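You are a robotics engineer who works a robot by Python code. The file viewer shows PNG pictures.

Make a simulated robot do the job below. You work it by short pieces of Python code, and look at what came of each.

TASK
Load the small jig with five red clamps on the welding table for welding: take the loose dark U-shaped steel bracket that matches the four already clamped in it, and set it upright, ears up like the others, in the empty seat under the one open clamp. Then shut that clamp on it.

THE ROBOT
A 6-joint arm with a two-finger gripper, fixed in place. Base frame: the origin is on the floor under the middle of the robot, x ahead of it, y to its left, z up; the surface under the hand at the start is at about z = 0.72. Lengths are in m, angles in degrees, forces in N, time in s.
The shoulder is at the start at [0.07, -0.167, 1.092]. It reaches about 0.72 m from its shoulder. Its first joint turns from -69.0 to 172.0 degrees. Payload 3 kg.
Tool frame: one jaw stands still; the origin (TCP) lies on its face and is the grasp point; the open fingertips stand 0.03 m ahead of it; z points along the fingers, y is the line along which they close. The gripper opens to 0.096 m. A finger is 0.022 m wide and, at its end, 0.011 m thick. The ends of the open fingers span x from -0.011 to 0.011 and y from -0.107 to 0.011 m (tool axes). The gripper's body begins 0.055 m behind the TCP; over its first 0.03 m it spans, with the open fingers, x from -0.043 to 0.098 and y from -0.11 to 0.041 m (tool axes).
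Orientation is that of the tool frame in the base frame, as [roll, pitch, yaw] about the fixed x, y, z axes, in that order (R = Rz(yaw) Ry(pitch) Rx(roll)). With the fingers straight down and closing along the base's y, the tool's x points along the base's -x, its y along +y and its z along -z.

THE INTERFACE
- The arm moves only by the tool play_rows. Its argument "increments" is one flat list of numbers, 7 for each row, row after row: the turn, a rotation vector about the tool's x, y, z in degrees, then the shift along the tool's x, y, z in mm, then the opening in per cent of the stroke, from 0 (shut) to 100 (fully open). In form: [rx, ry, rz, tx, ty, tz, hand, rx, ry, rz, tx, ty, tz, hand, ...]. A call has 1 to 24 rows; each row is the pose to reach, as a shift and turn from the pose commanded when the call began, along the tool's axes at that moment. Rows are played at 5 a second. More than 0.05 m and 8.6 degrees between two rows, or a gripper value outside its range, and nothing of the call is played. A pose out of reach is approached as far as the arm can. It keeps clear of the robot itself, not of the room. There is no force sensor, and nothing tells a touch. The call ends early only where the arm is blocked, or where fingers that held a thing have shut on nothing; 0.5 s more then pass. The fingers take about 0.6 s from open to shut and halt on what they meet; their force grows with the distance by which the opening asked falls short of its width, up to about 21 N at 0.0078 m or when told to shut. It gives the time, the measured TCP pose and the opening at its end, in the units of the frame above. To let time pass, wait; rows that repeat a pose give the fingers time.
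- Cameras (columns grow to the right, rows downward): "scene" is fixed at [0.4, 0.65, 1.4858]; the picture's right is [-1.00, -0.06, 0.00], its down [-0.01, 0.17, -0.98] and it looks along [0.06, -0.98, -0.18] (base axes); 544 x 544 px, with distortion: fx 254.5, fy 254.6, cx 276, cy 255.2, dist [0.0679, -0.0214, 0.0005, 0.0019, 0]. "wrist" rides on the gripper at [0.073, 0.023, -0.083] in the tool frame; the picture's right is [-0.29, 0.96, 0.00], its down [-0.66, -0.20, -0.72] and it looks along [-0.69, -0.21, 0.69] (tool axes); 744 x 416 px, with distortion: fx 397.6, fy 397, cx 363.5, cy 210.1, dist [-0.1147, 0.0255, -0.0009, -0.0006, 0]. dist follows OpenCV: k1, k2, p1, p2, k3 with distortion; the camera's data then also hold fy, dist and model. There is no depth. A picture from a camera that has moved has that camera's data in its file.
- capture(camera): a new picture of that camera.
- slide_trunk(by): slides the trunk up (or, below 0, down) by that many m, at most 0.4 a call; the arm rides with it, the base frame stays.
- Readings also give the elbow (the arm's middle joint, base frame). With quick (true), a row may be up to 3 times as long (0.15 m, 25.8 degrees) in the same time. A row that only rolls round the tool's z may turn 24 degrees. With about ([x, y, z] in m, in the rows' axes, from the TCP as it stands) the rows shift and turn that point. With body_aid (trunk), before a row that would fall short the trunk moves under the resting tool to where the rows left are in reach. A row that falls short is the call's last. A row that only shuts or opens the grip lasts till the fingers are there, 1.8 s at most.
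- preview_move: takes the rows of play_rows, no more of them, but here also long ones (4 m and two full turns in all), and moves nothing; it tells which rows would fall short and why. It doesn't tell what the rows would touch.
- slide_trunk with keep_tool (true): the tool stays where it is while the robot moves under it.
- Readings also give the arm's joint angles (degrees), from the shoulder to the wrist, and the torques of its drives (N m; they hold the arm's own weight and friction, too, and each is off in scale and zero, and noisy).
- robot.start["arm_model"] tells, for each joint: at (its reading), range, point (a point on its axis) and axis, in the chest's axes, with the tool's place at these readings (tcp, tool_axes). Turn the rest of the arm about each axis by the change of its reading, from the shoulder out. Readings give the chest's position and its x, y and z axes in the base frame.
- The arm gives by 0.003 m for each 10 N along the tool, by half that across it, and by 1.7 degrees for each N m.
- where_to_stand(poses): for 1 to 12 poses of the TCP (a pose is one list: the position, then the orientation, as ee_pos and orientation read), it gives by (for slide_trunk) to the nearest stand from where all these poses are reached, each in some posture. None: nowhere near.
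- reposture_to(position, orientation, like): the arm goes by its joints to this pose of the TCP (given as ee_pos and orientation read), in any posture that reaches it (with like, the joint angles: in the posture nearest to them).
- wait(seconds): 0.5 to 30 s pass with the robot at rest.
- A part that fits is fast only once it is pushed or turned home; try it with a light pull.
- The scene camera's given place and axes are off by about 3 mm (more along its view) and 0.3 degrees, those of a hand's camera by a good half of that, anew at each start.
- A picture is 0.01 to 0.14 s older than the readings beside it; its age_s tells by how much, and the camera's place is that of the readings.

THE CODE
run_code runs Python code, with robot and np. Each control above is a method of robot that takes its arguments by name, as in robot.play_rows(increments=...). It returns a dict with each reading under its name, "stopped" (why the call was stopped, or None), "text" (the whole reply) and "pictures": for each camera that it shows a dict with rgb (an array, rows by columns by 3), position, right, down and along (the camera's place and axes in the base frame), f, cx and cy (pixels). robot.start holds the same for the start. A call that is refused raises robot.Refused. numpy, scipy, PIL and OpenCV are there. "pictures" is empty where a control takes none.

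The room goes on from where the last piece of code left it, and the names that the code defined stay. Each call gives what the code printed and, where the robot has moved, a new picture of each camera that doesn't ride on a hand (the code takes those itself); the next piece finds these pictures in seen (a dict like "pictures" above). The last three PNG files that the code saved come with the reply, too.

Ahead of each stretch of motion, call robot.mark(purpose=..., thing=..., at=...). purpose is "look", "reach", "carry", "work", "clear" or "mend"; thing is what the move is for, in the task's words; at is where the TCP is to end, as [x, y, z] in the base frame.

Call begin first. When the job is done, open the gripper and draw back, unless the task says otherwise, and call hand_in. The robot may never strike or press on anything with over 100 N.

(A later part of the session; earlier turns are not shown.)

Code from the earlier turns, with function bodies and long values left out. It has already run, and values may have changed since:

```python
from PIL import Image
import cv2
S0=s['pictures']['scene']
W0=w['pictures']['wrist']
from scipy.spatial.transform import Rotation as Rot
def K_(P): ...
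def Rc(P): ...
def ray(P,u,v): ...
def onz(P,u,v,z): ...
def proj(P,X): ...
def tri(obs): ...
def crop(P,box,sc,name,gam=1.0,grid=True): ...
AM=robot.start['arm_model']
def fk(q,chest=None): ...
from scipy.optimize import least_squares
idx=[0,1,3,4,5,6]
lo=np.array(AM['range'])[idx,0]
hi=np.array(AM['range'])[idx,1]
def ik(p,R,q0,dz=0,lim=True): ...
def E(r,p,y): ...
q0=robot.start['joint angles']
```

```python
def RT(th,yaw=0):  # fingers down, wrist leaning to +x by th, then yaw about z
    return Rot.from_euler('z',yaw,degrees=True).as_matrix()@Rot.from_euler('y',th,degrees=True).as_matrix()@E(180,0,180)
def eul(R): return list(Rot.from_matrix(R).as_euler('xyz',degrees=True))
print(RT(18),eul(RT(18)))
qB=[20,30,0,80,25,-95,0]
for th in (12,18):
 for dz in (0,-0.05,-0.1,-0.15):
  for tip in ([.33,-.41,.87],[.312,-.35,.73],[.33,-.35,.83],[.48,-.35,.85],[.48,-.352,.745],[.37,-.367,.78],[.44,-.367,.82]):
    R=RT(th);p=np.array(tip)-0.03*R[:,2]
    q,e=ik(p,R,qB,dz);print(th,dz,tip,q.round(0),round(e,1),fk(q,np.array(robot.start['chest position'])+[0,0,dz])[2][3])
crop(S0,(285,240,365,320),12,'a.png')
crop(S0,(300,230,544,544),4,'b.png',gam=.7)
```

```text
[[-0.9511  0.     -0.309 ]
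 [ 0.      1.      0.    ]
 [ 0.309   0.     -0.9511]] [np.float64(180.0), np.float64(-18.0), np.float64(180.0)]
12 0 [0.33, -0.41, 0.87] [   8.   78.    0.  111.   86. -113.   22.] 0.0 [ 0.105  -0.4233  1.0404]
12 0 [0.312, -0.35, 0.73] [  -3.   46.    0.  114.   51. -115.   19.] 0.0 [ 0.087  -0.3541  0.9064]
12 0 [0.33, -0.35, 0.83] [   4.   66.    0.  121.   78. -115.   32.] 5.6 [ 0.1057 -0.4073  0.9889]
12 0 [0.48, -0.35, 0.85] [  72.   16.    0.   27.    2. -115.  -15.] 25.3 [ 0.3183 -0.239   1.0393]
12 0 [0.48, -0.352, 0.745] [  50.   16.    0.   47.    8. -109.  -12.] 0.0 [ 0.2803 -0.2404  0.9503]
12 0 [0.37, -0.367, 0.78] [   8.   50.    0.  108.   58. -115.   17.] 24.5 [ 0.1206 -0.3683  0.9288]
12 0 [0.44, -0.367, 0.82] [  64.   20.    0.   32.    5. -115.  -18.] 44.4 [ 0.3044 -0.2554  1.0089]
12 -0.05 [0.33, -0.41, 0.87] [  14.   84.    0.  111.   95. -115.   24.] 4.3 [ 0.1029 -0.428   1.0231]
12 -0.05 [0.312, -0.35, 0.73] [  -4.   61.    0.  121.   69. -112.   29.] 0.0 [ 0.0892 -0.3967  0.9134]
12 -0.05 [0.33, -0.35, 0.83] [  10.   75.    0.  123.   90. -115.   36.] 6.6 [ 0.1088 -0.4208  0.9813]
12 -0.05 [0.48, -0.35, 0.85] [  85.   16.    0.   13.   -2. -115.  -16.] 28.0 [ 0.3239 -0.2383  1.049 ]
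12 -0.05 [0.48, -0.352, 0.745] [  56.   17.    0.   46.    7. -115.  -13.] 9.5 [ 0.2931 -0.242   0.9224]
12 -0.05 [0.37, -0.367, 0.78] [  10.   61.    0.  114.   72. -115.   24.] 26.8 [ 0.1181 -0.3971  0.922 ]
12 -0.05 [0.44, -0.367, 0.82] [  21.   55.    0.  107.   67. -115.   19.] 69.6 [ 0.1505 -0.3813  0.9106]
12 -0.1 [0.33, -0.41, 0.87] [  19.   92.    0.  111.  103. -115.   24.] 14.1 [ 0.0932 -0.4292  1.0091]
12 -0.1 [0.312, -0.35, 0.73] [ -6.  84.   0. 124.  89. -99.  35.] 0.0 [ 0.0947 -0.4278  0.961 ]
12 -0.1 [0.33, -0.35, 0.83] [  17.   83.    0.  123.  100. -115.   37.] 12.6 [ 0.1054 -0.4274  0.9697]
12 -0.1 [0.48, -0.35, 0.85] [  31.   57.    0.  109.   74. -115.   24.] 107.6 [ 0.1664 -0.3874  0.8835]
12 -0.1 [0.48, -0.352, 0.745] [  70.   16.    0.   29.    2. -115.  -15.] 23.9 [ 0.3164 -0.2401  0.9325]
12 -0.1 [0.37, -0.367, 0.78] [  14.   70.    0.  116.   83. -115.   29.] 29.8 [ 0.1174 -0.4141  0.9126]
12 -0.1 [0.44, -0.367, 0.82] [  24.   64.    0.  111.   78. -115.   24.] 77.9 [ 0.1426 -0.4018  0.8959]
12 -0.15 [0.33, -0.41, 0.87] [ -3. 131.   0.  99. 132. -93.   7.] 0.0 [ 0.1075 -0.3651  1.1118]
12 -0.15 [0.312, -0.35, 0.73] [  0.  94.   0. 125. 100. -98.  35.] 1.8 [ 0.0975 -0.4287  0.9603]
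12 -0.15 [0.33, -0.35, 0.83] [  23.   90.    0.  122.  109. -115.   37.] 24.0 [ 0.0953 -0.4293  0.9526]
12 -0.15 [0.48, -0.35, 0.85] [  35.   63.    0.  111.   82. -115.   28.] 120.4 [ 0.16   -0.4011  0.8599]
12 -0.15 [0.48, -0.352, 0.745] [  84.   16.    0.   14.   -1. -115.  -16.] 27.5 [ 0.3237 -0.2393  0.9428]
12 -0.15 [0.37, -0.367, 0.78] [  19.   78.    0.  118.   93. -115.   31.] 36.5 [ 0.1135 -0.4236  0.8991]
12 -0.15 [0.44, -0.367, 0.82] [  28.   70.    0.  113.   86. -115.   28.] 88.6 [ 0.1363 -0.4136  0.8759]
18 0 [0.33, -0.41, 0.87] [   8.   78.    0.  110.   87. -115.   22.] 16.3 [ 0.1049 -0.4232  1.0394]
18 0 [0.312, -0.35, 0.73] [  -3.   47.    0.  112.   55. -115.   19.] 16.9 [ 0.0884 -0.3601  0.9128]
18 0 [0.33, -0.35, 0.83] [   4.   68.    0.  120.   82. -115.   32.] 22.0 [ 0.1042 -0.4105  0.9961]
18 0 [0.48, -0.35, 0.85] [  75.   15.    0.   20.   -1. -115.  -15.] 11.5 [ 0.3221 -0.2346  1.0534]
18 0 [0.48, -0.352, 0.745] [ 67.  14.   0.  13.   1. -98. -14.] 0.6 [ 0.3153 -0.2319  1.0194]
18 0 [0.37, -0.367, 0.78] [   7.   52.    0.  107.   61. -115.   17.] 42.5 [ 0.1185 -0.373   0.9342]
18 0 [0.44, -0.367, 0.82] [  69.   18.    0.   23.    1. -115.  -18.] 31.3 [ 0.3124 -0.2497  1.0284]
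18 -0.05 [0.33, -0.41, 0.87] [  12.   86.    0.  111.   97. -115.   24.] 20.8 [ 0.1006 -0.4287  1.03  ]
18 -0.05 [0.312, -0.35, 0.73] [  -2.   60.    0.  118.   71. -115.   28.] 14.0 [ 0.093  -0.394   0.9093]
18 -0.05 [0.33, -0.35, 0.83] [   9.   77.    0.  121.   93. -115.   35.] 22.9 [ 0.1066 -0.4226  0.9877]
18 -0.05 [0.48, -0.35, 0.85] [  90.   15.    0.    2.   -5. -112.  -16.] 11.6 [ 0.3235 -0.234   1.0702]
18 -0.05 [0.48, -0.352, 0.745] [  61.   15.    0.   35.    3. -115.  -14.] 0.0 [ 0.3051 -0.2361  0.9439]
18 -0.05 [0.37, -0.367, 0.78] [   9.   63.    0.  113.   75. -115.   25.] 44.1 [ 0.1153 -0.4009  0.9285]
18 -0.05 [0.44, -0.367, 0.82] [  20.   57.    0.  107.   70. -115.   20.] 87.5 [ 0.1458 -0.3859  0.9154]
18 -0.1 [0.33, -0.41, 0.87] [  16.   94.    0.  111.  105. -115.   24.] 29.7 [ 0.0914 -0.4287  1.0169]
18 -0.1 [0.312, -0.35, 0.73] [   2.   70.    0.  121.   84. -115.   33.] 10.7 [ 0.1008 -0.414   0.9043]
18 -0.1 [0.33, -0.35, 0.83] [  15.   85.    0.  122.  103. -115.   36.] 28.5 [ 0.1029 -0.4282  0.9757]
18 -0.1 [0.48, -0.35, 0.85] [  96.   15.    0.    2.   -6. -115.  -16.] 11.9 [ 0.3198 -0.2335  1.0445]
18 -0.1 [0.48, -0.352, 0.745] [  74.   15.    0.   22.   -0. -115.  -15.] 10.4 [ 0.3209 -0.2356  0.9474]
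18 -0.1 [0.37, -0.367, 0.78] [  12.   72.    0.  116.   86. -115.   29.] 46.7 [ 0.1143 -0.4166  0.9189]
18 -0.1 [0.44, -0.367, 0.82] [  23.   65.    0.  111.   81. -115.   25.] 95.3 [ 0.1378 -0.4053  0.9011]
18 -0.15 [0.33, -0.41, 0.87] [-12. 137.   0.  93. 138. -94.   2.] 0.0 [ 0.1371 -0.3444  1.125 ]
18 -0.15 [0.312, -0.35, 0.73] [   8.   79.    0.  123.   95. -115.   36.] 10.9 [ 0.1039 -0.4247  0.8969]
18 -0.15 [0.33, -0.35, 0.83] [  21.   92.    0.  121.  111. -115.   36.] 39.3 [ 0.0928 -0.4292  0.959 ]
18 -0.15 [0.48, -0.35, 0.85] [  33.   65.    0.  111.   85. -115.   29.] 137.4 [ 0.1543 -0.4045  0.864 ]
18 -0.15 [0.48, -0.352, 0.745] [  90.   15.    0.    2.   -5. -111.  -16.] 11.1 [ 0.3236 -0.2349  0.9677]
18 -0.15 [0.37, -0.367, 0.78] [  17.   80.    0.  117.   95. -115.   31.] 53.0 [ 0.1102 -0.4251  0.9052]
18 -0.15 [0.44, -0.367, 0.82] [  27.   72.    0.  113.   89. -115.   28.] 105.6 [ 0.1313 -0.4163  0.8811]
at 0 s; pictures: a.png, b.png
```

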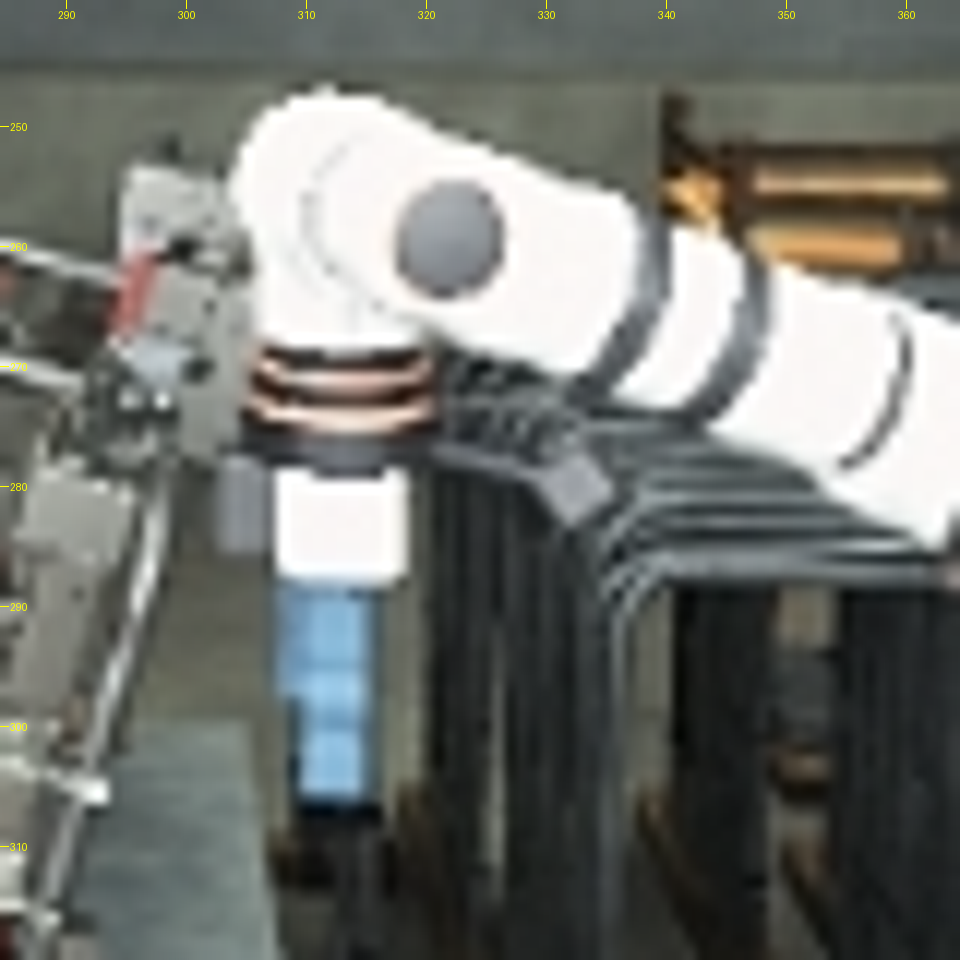

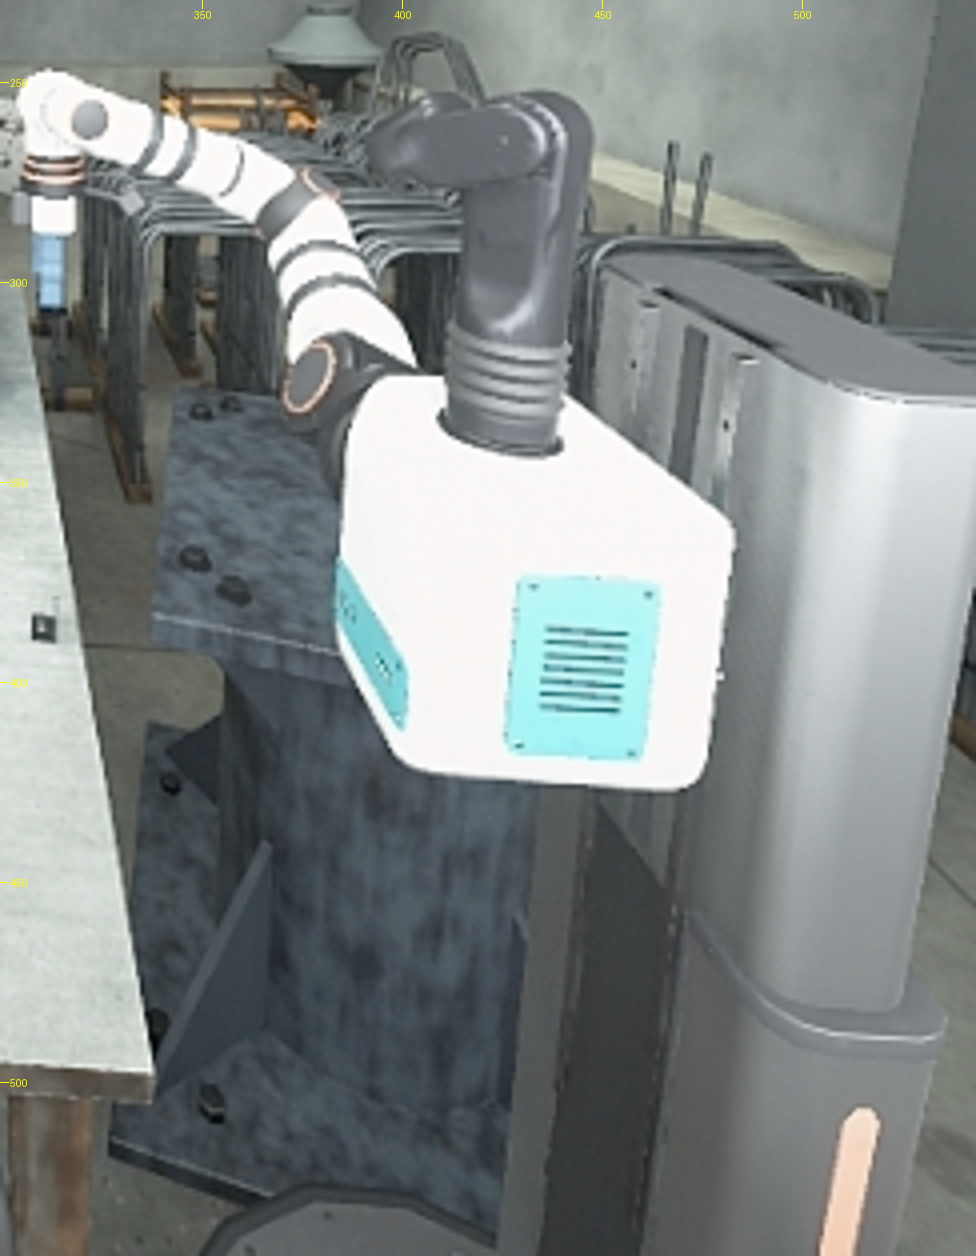

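```python
rng=np.random.default_rng(0)
def allik(p,R,dz,n=25):
    out=[]
    for i in range(n):
        q=np.zeros(7);q[idx]=rng.uniform(lo,hi);q,e=ik(np.array(p),R,q,dz)
        if e<.5 and not any(np.abs(q-o).max()<2 for o in out): out.append(q)
    return [o.round(0) for o in out]
for dz in (0.1,0,-0.1): print(dz,allik([.49,-.39,.775],RT(0),dz))
for th in (0,6):
 for dz in (0.05,0.08,0.12):
  for tip in ([.30,-.41,.86],[.312,-.35,.73],[.33,-.34,.80],[.42,-.31,.80],[.48,-.35,.80],[.48,-.352,.745],[.37,-.367,.78],[.44,-.367,.82],[.44,-.367,.88]):
    R=RT(th);p=np.array(tip)-0.03*R[:,2]
    q,e=ik(p,R,qB,dz);print(th,dz,tip,q.round(0),round(e,1), robot.where_to_stand(poses=[[float(v) for v in list(p-[0,0,dz])+eul(R)]])['text'])
```

```text
0.1 [array([  51.,   31.,    0.,   15., -160.,   72.,  148.]), array([ 47.,  20.,   0.,  30.,  14., -79., -17.])]
0 [array([  41.,   24.,    0.,   61.,   18., -104.,  -12.])]
-0.1 [array([  50.,   40.,    0.,   58., -153.,  113.,  158.])]
0 0.05 [0.3, -0.41, 0.86] [-14.  89.   0. 113.  86. -87.  23.] 46.2 by: 0.2
0 0.05 [0.312, -0.35, 0.73] [-19.  50.   0. 117.  47. -89.  20.] 0.0 by: 0.0
0 0.05 [0.33, -0.34, 0.8] [-20.  74.   0. 126.  65. -83.  34.] 0.0 by: 0.0
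0 0.05 [0.42, -0.31, 0.8] [  16.   23.    0.  102.   25. -115.    6.] 10.2 by: 0.1
0 0.05 [0.48, -0.35, 0.8] [  35.   21.    0.   74.   18. -110.   -6.] 0.0 by: -0.1
0 0.05 [0.48, -0.352, 0.745] [ 33.  19.   0.  65.  16. -99.  -8.] 0.0 by: -0.2
0 0.05 [0.37, -0.367, 0.78] [   1.   45.    0.  108.   46. -104.   13.] 0.0 by: 0.0
0 0.05 [0.44, -0.367, 0.82] [  25.   30.    0.   90.   30. -115.    0.] 2.3 by: 0.0
0 0.05 [0.44, -0.367, 0.88] [  22.   43.    0.  103.   49. -115.   11.] 25.2 by: 0.0
0 0.08 [0.3, -0.41, 0.86] [-20.  88.   0. 113.  82. -80.  24.] 39.8 by: 0.1
0 0.08 [0.312, -0.35, 0.73] [-16.  41.   0. 111.  39. -90.  13.] 0.0 by: 0.0
0 0.08 [0.33, -0.34, 0.8] [-14.  53.   0. 121.  51. -95.  25.] 0.0 by: 0.0
0 0.08 [0.42, -0.31, 0.8] [  16.   20.    0.   97.   20. -113.    2.] 0.0 by: 0.0
0 0.08 [0.48, -0.35, 0.8] [  34.   20.    0.   70.   17. -104.   -7.] 0.0 by: -0.1
0 0.08 [0.48, -0.352, 0.745] [ 34.  18.   0.  58.  15. -93.  -9.] 0.0 by: -0.2
0 0.08 [0.37, -0.367, 0.78] [   1.   39.    0.  104.   40. -102.    9.] 0.0 by: 0.0
0 0.08 [0.44, -0.367, 0.82] [  24.   28.    0.   86.   27. -111.   -2.] 0.0 by: -0.1
0 0.08 [0.44, -0.367, 0.88] [  24.   36.    0.   97.   38. -115.    5.] 15.8 by: 0.0
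0 0.12 [0.3, -0.41, 0.86] [-28.  86.   0. 113.  77. -71.  24.] 27.4 by: 0.1
0 0.12 [0.312, -0.35, 0.73] [-13.  32.   0. 101.  31. -87.   6.] 0.0 by: 0.0
0 0.12 [0.33, -0.34, 0.8] [-11.  40.   0. 114.  40. -97.  15.] 0.0 by: 0.0
0 0.12 [0.42, -0.31, 0.8] [  15.   17.    0.   90.   17. -105.    0.] 0.0 by: 0.0
0 0.12 [0.48, -0.35, 0.8] [ 33.  18.   0.  62.  15. -96.  -8.] 0.0 by: -0.2
0 0.12 [0.48, -0.352, 0.745] [ 36.  16.   0.  45.  13. -83. -11.] 0.0 by: -0.2
0 0.12 [0.37, -0.367, 0.78] [  2.  33.   0.  96.  33. -97.   3.] 0.0 by: 0.0
0 0.12 [0.44, -0.367, 0.82] [  22.   25.    0.   80.   24. -104.   -4.] 0.0 by: -0.1
0 0.12 [0.44, -0.367, 0.88] [  25.   29.    0.   89.   29. -114.   -1.] 0.0 by: 0.0
6 0.05 [0.3, -0.41, 0.86] [-14.  90.   0. 113.  88. -89.  23.] 29.7 by: 0.1
6 0.05 [0.312, -0.35, 0.73] [ -10.   42.    0.  111.   43. -102.   14.] 0.0 by: 0.0
6 0.05 [0.33, -0.34, 0.8] [  -4.   50.    0.  120.   55. -110.   24.] 0.0 by: 0.0
6 0.05 [0.42, -0.31, 0.8] [  20.   21.    0.   95.   23. -115.    3.] 25.9 by: 0.0
6 0.05 [0.48, -0.35, 0.8] [  42.   18.    0.   63.   13. -111.   -9.] 0.0 by: -0.1
6 0.05 [0.48, -0.352, 0.745] [  41.   17.    0.   52.   12. -100.  -10.] 0.0 by: -0.2
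6 0.05 [0.37, -0.367, 0.78] [   9.   37.    0.  101.   40. -114.    7.] 0.0 by: 0.0
6 0.05 [0.44, -0.367, 0.82] [  31.   27.    0.   81.   24. -115.   -5.] 17.0 by: -0.1
6 0.05 [0.44, -0.367, 0.88] [  22.   44.    0.  101.   51. -115.   10.] 43.6 by: 0.0
6 0.08 [0.3, -0.41, 0.86] [-19.  88.   0. 112.  85. -83.  23.] 23.4 by: 0.1
6 0.08 [0.312, -0.35, 0.73] [  -9.   35.    0.  105.   36. -100.    9.] 0.0 by: 0.0
6 0.08 [0.33, -0.34, 0.8] [  -4.   42.    0.  115.   46. -110.   18.] 0.0 by: 0.0
6 0.08 [0.42, -0.31, 0.8] [  21.   17.    0.   89.   17. -115.   -0.] 7.2 by: 0.0
6 0.08 [0.48, -0.35, 0.8] [  41.   17.    0.   58.   12. -106.  -10.] 0.0 by: -0.1
6 0.08 [0.48, -0.352, 0.745] [ 43.  16.   0.  43.  10. -93. -12.] 0.0 by: -0.2
6 0.08 [0.37, -0.367, 0.78] [   8.   33.    0.   96.   35. -110.    4.] 0.0 by: 0.0
6 0.08 [0.44, -0.367, 0.82] [  30.   24.    0.   77.   21. -114.   -6.] 0.0 by: -0.1
6 0.08 [0.44, -0.367, 0.88] [  26.   33.    0.   91.   35. -115.    1.] 33.6 by: -0.1
6 0.12 [0.3, -0.41, 0.86] [-27.  87.   0. 112.  80. -74.  23.] 11.6 by: 0.1
6 0.12 [0.312, -0.35, 0.73] [ -7.  29.   0.  96.  29. -95.   3.] 0.0 by: 0.0
6 0.12 [0.33, -0.34, 0.8] [  -4.   34.    0.  108.   36. -107.   10.] 0.0 by: 0.0
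6 0.12 [0.42, -0.31, 0.8] [  21.   15.    0.   82.   15. -109.   -2.] 0.0 by: 0.0
6 0.12 [0.48, -0.35, 0.8] [ 41.  16.   0.  48.  11. -97. -11.] 0.0 by: -0.2
6 0.12 [0.48, -0.352, 0.745] [ 54.  14.   0.  14.   7. -74. -14.] 1.2 by: -0.2
6 0.12 [0.37, -0.367, 0.78] [   9.   29.    0.   89.   29. -103.   -1.] 0.0 by: 0.0
6 0.12 [0.44, -0.367, 0.82] [  29.   23.    0.   70.   19. -107.   -8.] 0.0 by: -0.2
6 0.12 [0.44, -0.367, 0.88] [  31.   26.    0.   79.   23. -115.   -5.] 10.9 by: -0.1
at 0 s; pictures: scene
```

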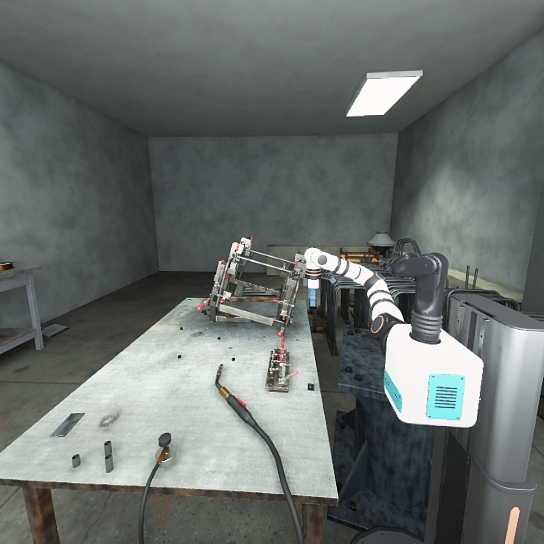

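```python
def rel(p0,R0,p,R,h):
    return [float(v) for v in list(Rot.from_matrix(R0.T@R).as_rotvec(degrees=True))+list(R0.T@(np.array(p)-p0)*1000)+[h]]
p0=np.array(robot.start['ee_pos']);R0=E(*robot.start['orientation'])
qA=[-40,135,0,90,140,-50,0]
for th in (0,):
 for dz in (-.2,0,0.1):
  for tip in ([.30,-.36,.84],[.312,-.35,.73],[.42,-.31,.80],[.48,-.35,.80],[.48,-.352,.745],[.44,-.367,.82]):
    R=RT(th);p=np.array(tip)-0.03*R[:,2]
    print(th,dz,tip,allik(p,R,dz,12), robot.preview_move(increments=rel(p0,R0,p-[0,0,dz],R,100))['text'])
```

```text
0 -0.2 [0.3, -0.36, 0.84] [] would fall short: row 1 (row 1: joint 5 at its end (1 is at the shoulder); short by 0.023 m and 0.0 degrees; another posture of the arm reaches the last pose; with body_aid the robot looks for a place from which the rows are in reach)
0 -0.2 [0.312, -0.35, 0.73] [] would fall short: row 1 (row 1: joint 5 at its end (1 is at the shoulder); short by 0.15 m and 0.0 degrees; the last pose is in reach with the trunk moved by -0.1 m; with body_aid the robot looks for a place from which the rows are in reach)
0 -0.2 [0.42, -0.31, 0.8] [] would fall short: row 1 (row 1: joint 2 at its end (1 is at the shoulder); short by 0.055 m and 0.0 degrees; no clear posture reaches the last pose from here; it does with the tool turned by [11.0, 11.0, 0.0] degrees about the base axes; with body_aid the robot looks for a place from which the rows are in reach)
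0 -0.2 [0.48, -0.35, 0.8] [] would fall short: row 1 (row 1: joint 2 at its end (1 is at the shoulder); short by 0.082 m and 0.0 degrees; another posture of the arm reaches the last pose; with body_aid the robot looks for a place from which the rows are in reach)
0 -0.2 [0.48, -0.352, 0.745] [] would fall short: row 1 (row 1: joint 2 at its end (1 is at the shoulder); short by 0.073 m and 0.0 degrees; another posture of the arm reaches the last pose; with body_aid the robot looks for a place from which the rows are in reach)
0 -0.2 [0.44, -0.367, 0.82] [] would fall short: row 1 (row 1: joint 2 at its end (1 is at the shoulder); short by 0.037 m and 0.0 degrees; another posture of the arm reaches the last pose; with body_aid the robot looks for a place from which the rows are in reach)
0 0 [0.3, -0.36, 0.84] [] would fall short: row 1 (row 1: joint 5 at its end (1 is at the shoulder); short by 0.233 m and 0.0 degrees; the last pose is in reach with the trunk moved by 0.15 m; with body_aid the robot looks for a place from which the rows are in reach)
0 0 [0.312, -0.35, 0.73] [array([ -24.,   84.,    0.,  101., -101.,   67., -168.])] would fall short: row 1 (row 1: joint 5 at its end (1 is at the shoulder); short by 0.341 m and 0.0 degrees; another posture of the arm reaches the last pose; with body_aid the robot looks for a place from which the rows are in reach)
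0 0 [0.42, -0.31, 0.8] [] would fall short: row 1 (row 1: joint 5 at its end (1 is at the shoulder); short by 0.273 m and 0.0 degrees; the last pose is in reach with the trunk moved by 0.1 m; with body_aid the robot looks for a place from which the rows are in reach)
0 0 [0.48, -0.35, 0.8] [array([-60., 142.,   0.,  68., -24.,  49., 162.]), array([  40.,   38.,    0.,   67., -150.,  111.,  165.])] would fall short: row 1 (row 1: joint 2 at its end (1 is at the shoulder); short by 0.076 m and 0.0 degrees; another posture of the arm reaches the last pose; with body_aid the robot looks for a place from which the rows are in reach)
0 0 [0.48, -0.352, 0.745] [array([  35.,   21.,    0.,   73.,   18., -109.,   -6.]), array([  36.,   36.,    0.,   62., -151.,  102.,  164.])] would fall short: row 1 (row 1: joint 2 at its end (1 is at the shoulder); short by 0.089 m and 0.0 degrees; another posture of the arm reaches the last pose; with body_aid the robot looks for a place from which the rows are in reach)
0 0 [0.44, -0.367, 0.82] [array([-48., 132.,   0.,  77., -39.,  51., 168.])] would fall short: row 1 (row 1: joint 2 at its end (1 is at the shoulder); short by 0.005 m and 0.0 degrees; another posture of the arm reaches the last pose; with body_aid the robot looks for a place from which the rows are in reach)
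0 0.1 [0.3, -0.36, 0.84] [] would fall short: row 1 (row 1: joint 5 at its end (1 is at the shoulder); short by 0.332 m and 0.0 degrees; the last pose is in reach with the trunk moved by 0.05 m; with body_aid the robot looks for a place from which the rows are in reach)
0 0.1 [0.312, -0.35, 0.73] [array([-15.,  36.,   0., 106.,  35., -89.,   9.])] would fall short: row 1 (row 1: joint 5 at its end (1 is at the shoulder); short by 0.442 m and 0.0 degrees; another posture of the arm reaches the last pose; with body_aid the robot looks for a place from which the rows are in reach)
0 0.1 [0.42, -0.31, 0.8] [array([  15.,   18.,    0.,   94.,   19., -109.,    1.])] would fall short: row 1 (row 1: joint 5 at its end (1 is at the shoulder); short by 0.385 m and 0.0 degrees; another posture of the arm reaches the last pose; with body_aid the robot looks for a place from which the rows are in reach)
0 0.1 [0.48, -0.35, 0.8] [array([  33.,   19.,    0.,   66.,   16., -100.,   -8.]), array([  34.,   33.,    0.,   55., -153.,   94.,  162.])] would fall short: row 1 (row 1: joint 5 at its end (1 is at the shoulder); short by 0.362 m and 0.0 degrees; another posture of the arm reaches the last pose; with body_aid the robot looks for a place from which the rows are in reach)
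0 0.1 [0.48, -0.352, 0.745] [array([ 35.,  17.,   0.,  52.,  14., -88., -10.]), array([  36.,   30.,    0.,   42., -156.,   83.,  158.])] would fall short: row 1 (row 1: joint 5 at its end (1 is at the shoulder); short by 0.435 m and 0.0 degrees; another posture of the arm reaches the last pose; with body_aid the robot looks for a place from which the rows are in reach)
0 0.1 [0.44, -0.367, 0.82] [array([  25.,   42.,    0.,   69., -142.,   98.,  166.]), array([  23.,   27.,    0.,   84.,   26., -107.,   -3.])] would fall short: row 1 (row 1: joint 5 at its end (1 is at the shoulder); short by 0.36 m and 0.0 degrees; another posture of the arm reaches the last pose; with body_aid the robot looks for a place from which the rows are in reach)
at 0 s; pictures: scene
```

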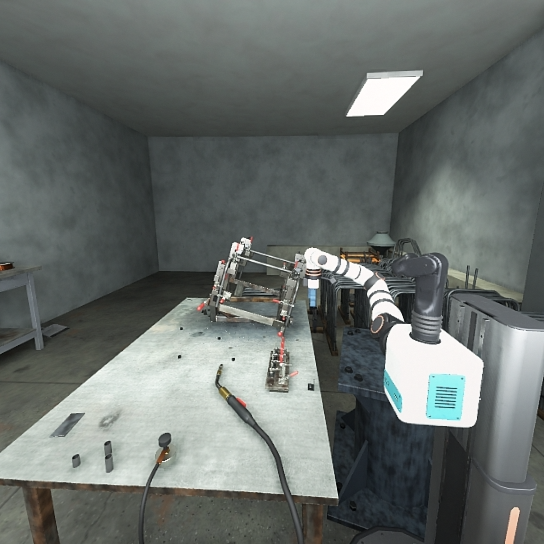

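```python
CT=np.array([0.073,0.023,-0.083]); 
CR=Rc(W0)@R0; CT=R0.T@(W0['position']-p0); print(CT,CR)
def vcam(p,R):
    P=dict(W0);M=CR@R.T;P.update(position=np.array(p)+R@CT,right=M[0],down=M[1],along=M[2]);return P
dz=.12
for p,th in (([.30,-.385,.85],4),([.29,-.39,.85],6),([.30,-.38,.86],8),([.295,-.38,.84],4),([.30,-.39,.85],8)):
    q,e=ik(np.array(p),RT(th),qB,dz);print(p,th,q.round(0),round(e,1));print(proj(vcam(p,RT(th)),[[.298,-.35,.72],[.298,-.395,.72],[.326,-.37,.745],[.48,-.372,.735],[.43,-.372,.82]]).round(0).tolist())
pv=np.array([.30,-.385,.85]);qv,e=ik(pv,RT(7),qB,dz);print(qv,e)
for t in np.linspace(0,1,11):
    P,R,pts=fk(np.array(q0)*(1-t)+qv*t,np.array(robot.start['chest position'])+[0,0,dz]);print(P,R[:,2],pts[3])
print(onz(S0,338,383,.7),onz(S0,328,513,0.03))
```

```text
[ 0.0719  0.0212 -0.0841] [[-0.293   0.9561  0.0008]
 [-0.6599 -0.2016 -0.7238]
 [-0.6919 -0.2126  0.69  ]]
[0.3, -0.385, 0.85] 4 [-32.  79.   0. 116.  68. -70.  28.] 0.0
[[434.0, 7.0], [351.0, 31.0], [412.0, 85.0], [450.0, 259.0], [458.0, 319.0]]
[0.29, -0.39, 0.85] 6 [-35.  85.   0. 116.  72. -67.  28.] 2.3
[[448.0, 31.0], [368.0, 54.0], [427.0, 107.0], [460.0, 275.0], [470.0, 336.0]]
[0.3, -0.38, 0.86] 8 [-20.  67.   0. 115.  64. -88.  23.] 0.0
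[[426.0, 22.0], [349.0, 44.0], [405.0, 94.0], [446.0, 269.0], [449.0, 322.0]]
[0.295, -0.38, 0.84] 4 [-29.  71.   0. 116.  62. -76.  26.] 0.0
[[428.0, 25.0], [344.0, 49.0], [406.0, 105.0], [447.0, 274.0], [452.0, 341.0]]
[0.3, -0.39, 0.85] 8 [-19.  64.   0. 112.  62. -89.  20.] 0.0
[[446.0, 21.0], [365.0, 44.0], [424.0, 97.0], [461.0, 276.0], [470.0, 334.0]]
[-20.818   65.0851   0.     113.7929  61.879  -86.9375  21.5078] 6.205933639104599e-12
[ 0.3008 -0.4183  1.2255] [ 0.0002 -0.0016 -1.    ] [ 0.0488 -0.4117  1.3078]
[ 0.3205 -0.4223  1.1907] [-0.0208 -0.01   -0.9997] [ 0.0652 -0.4185  1.291 ]
[ 0.3362 -0.4245  1.1536] [-0.0393 -0.0162 -0.9991] [ 0.0786 -0.4237  1.2718]
[ 0.3475 -0.4249  1.1148] [-0.0555 -0.0199 -0.9983] [ 0.0888 -0.4272  1.2506]
[ 0.3543 -0.4235  1.075 ] [-0.0696 -0.0214 -0.9974] [ 0.0953 -0.429   1.2281]
[ 0.3564 -0.4204  1.0347] [-0.0817 -0.0207 -0.9965] [ 0.0981 -0.4292  1.2048]
[ 0.3538 -0.4157  0.9947] [-0.0922 -0.0183 -0.9956] [ 0.097  -0.4276  1.1814]
[ 0.3467 -0.4097  0.9556] [-0.1012 -0.0145 -0.9948] [ 0.0922 -0.4244  1.1585]
[ 0.3351 -0.4024  0.9181] [-0.109  -0.0098 -0.994 ] [ 0.0836 -0.4195  1.1366]
[ 0.3195 -0.3941  0.8827] [-0.1158 -0.0048 -0.9933] [ 0.0716 -0.413   1.1164]
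[ 0.3   -0.385  0.85 ] [-0.1219 -0.     -0.9926] [ 0.0565 -0.4049  1.0985]
[ 0.1816 -0.4351  0.7   ] [ 0.2147 -0.4165  0.03  ]
at 0 s; pictures: none, as the robot has not moved
```

```python
def show(r):
    global last
    last=r
    print({k:r[k] for k in ('stopped','clock','ee_pos','orientation','gripper_width','joint angles','joint torques','chest position') if k in r})
pv=[.297,-.383,.845]
qv,e=ik(np.array(pv),RT(7),qB,.12);print(qv,e)
robot.mark(purpose='reach',thing='loose U-shaped steel bracket',at=pv)
show(robot.slide_trunk(by=0.12))
r=robot.reposture_to(position=pv,orientation=[180,-7,180],like=[float(v) for v in qv]);show(r);print(r['text'])
def cap():
    r=robot.capture(camera='wrist');P=r['pictures']['wrist'];P['r']={k:v for k,v in r.items() if k!='pictures'};return P
W1=cap();print(W1['r'])
crop(W1,(0,0,744,416),2,'a.png');crop(W1,(320,10,470,140),8,'b.png',gam=.6)
```

```text
[-21.3555  63.9243   0.     113.9085  60.6273 -86.9043  21.3936] 4.781455440290258e-12
{'stopped': None, 'clock': 2.0, 'ee_pos': [0.3024, -0.4233, 1.2235], 'orientation': [179.9, 0.0, -179.9], 'gripper_width': 0.0961, 'joint angles': [28.7, 111.1, 0.0, 107.3, 118.4, -111.4, 17.3], 'joint torques': [3.21, 8.14, -0.11, -1.79, -0.95, -0.09, -0.16], 'chest position': [-0.0003, -0.0032, 1.21]}
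{'stopped': None, 'clock': 4.6, 'ee_pos': [0.2979, -0.3829, 0.8445], 'orientation': [179.8, -6.9, -179.9], 'gripper_width': 0.0961, 'joint angles': [-21.3, 63.8, 0.0, 114.5, 60.6, -87.2, 21.9], 'joint torques': [4.35, 7.0, -0.2, 2.96, -1.1, -0.41, -0.1], 'chest position': [-0.0004, -0.0027, 1.2104]}
clock: 4.6
ee_pos: [0.2979, -0.3829, 0.8445]
orientation: [179.8, -6.9, -179.9]
gripper_width: 0.0961
joint angles: [-21.3, 63.8, 0.0, 114.5, 60.6, -87.2, 21.9]
joint torques: [4.35, 7.0, -0.2, 2.96, -1.1, -0.41, -0.1]
elbow: [0.0543, -0.4028, 1.0962]
trunk travel left (down, up): [-0.789, 0.151]
chest position: [-0.0004, -0.0027, 1.2104]
chest axes: [[1.0, 0.0, 0.0], [0.0, 1.0, 0.0026], [0.0, -0.0026, 1.0]]
{'stopped': None, 'text': 'taken', 'taken': ''}
at 5 s; pictures: scene, a.png, b.png
```

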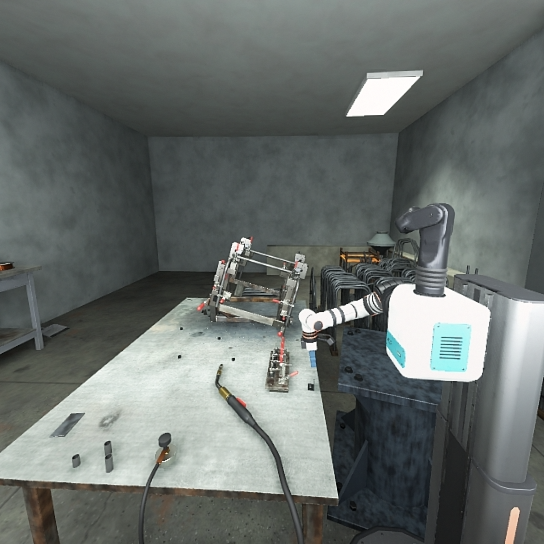

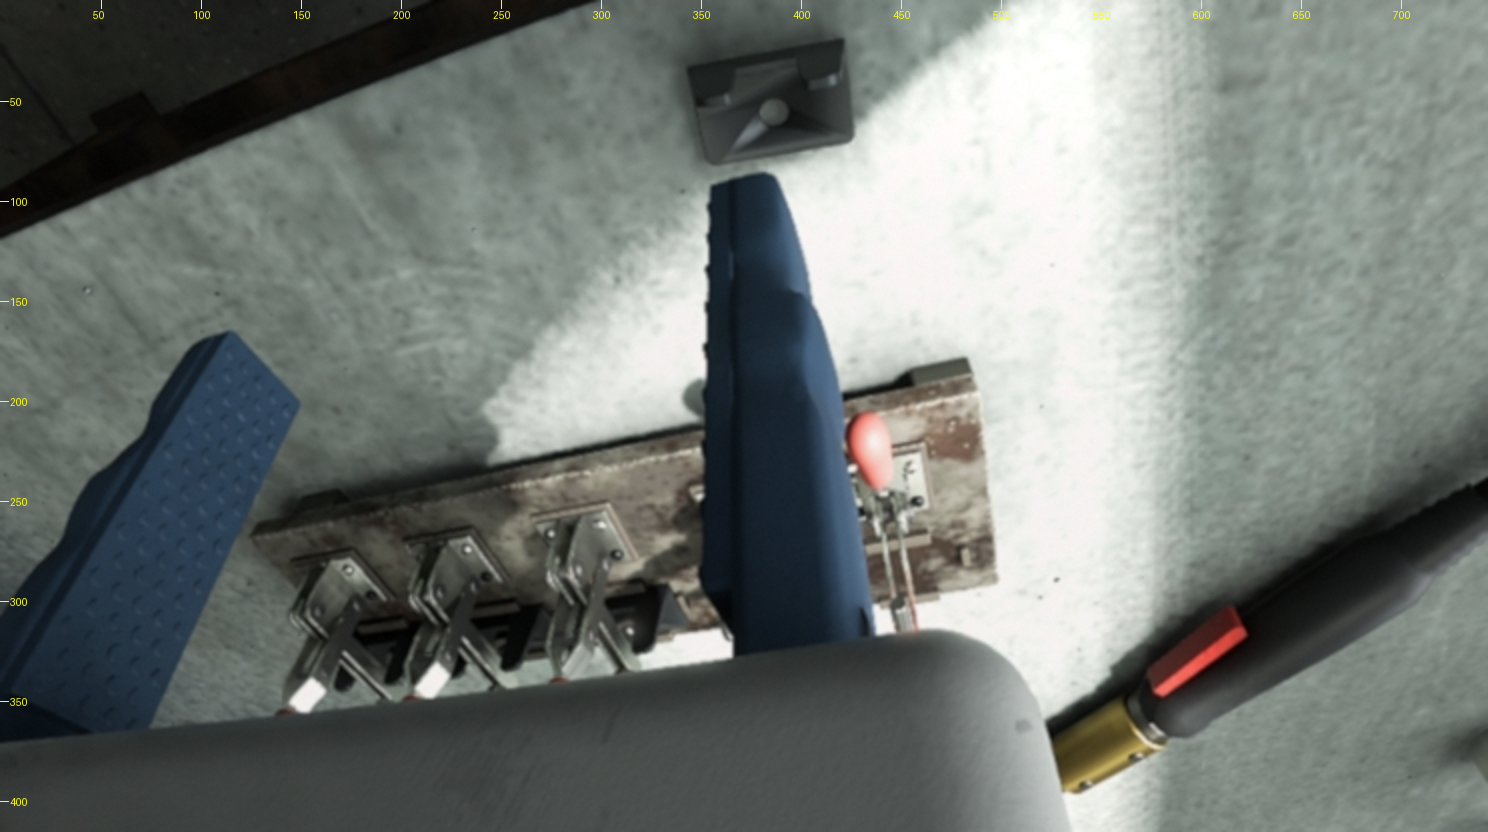

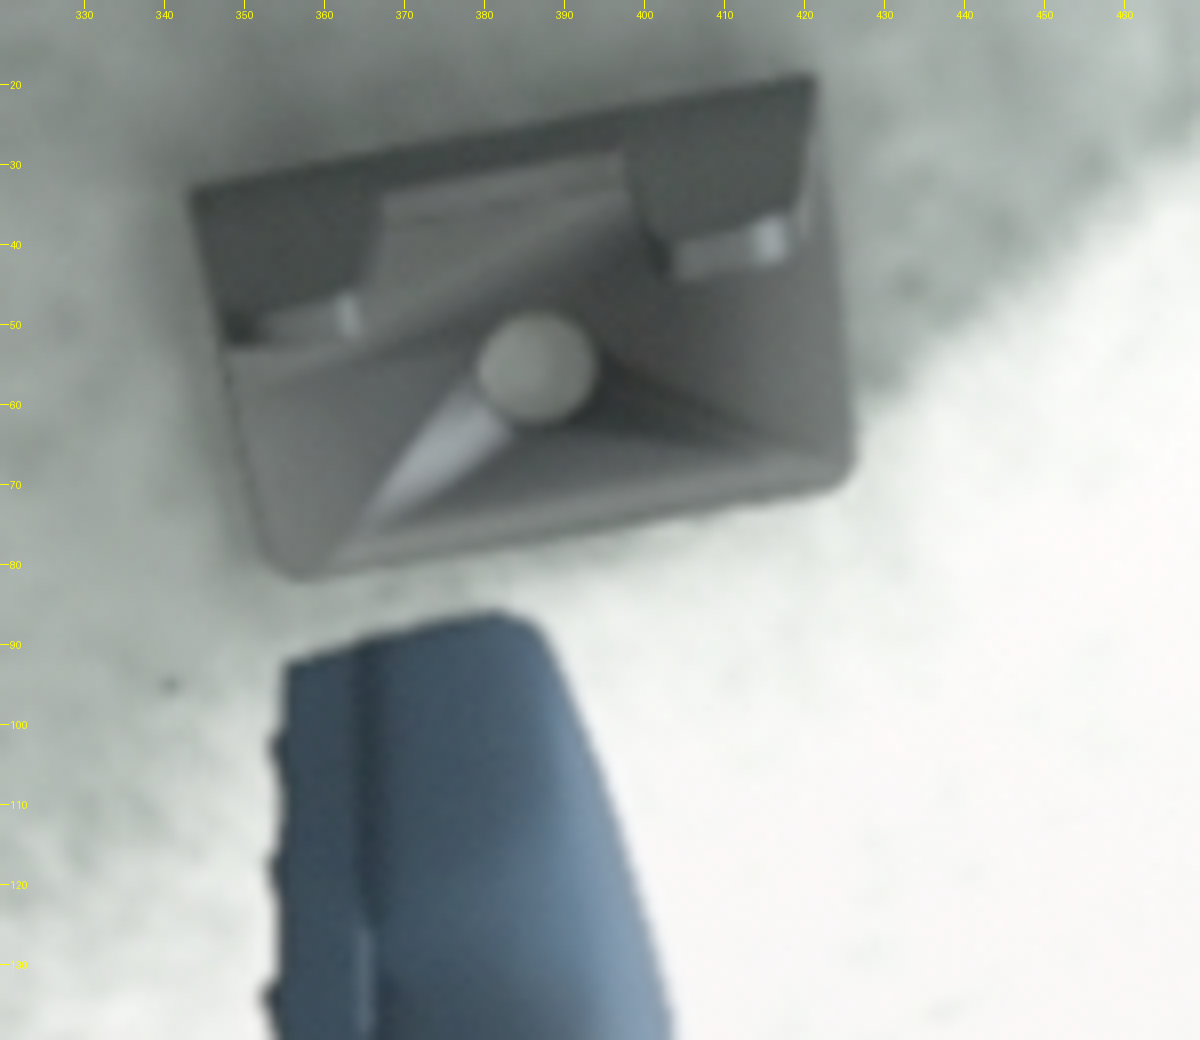

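```python
def capavg(cam='wrist',n=6):
    Ps=[robot.capture(camera=cam)['pictures'][cam] for i in range(n)]
    P=dict(Ps[0]);P['rgb']=np.mean([p['rgb'].astype(float) for p in Ps],0).round().astype(np.uint8);P['tcp']=np.array(last['ee_pos']);P['R']=E(*last['orientation']);return P
W1=capavg();S1=capavg('scene')
print(W1['R'].T@(W1['position']-W1['tcp']))
for n,p in [('a',(343,32.7)),('b',(421.5,18.5)),('c',(427,70)),('d',(353.5,83)),('hole',(386.6,55.3))]: print(n,onz(W1,*p,.72),onz(W1,*p,.723))
for n,a,b in [('c++',(473.5,82),(498.5,290)),('c-+',(464,3.5),(489,193)),('c--',(233,71),(126,268)),('f+y',(463,68.5),(482,279)),('bolt3',(354.5,68),(308.5,276)),('bolt2',(311.5,80),(243,287)),('bolt1',(271,91.5),(185,297)),('bolt5',(448.5,43.5),(457.5,249.5))]:
    print(n,tri([(W0,*a),(W1,*b)]))
crop(W1,(400,170,520,330),8,'a.png',gam=.9)
crop(W1,(190,240,370,360),8,'b.png',gam=.5)
crop(S1,(255,345,325,400),18,'c.png')
```

```text
[ 0.0741  0.0231 -0.0851]
a [ 0.2854 -0.3946  0.72  ] [ 0.2847 -0.3941  0.723 ]
b [ 0.2899 -0.3532  0.72  ] [ 0.2891 -0.3533  0.723 ]
c [ 0.3177 -0.3562  0.72  ] [ 0.3165 -0.3563  0.723 ]
d [ 0.3137 -0.3979  0.72  ] [ 0.3126 -0.3973  0.723 ]
hole [ 0.3036 -0.3757  0.72  ] [ 0.3026 -0.3754  0.723 ]
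c++ (array([ 0.5009, -0.3373,  0.7352]), [array([ 1.1, -0.2]), array([-1.7,  0.1])])
c-+ (array([ 0.4026, -0.3354,  0.7328]), [array([ 1.4, -0.3]), array([-2.4,  0.2])])
c-- (array([ 0.398 , -0.6179,  0.7375]), [array([0.2, 0.2]), array([-0.4, -0.2])])
f+y (array([ 0.4752, -0.3488,  0.7422]), [array([ 0.8, -0.1]), array([-1.3,  0. ])])
bolt3 (array([ 0.4386, -0.474 ,  0.7409]), [array([0.8, 0.3]), array([-1.3, -0.5])])
bolt2 (array([ 0.4375, -0.5292,  0.7417]), [array([0.5, 0.3]), array([-0.8, -0.4])])
bolt1 (array([ 0.436 , -0.5831,  0.7433]), [array([0.5, 0.3]), array([-0.8, -0.4])])
bolt5 (array([ 0.4394, -0.3615,  0.7418]), [array([ 0.3, -0. ]), array([-0.4, -0. ])])
at 5 s; pictures: a.png, b.png, c.png
```

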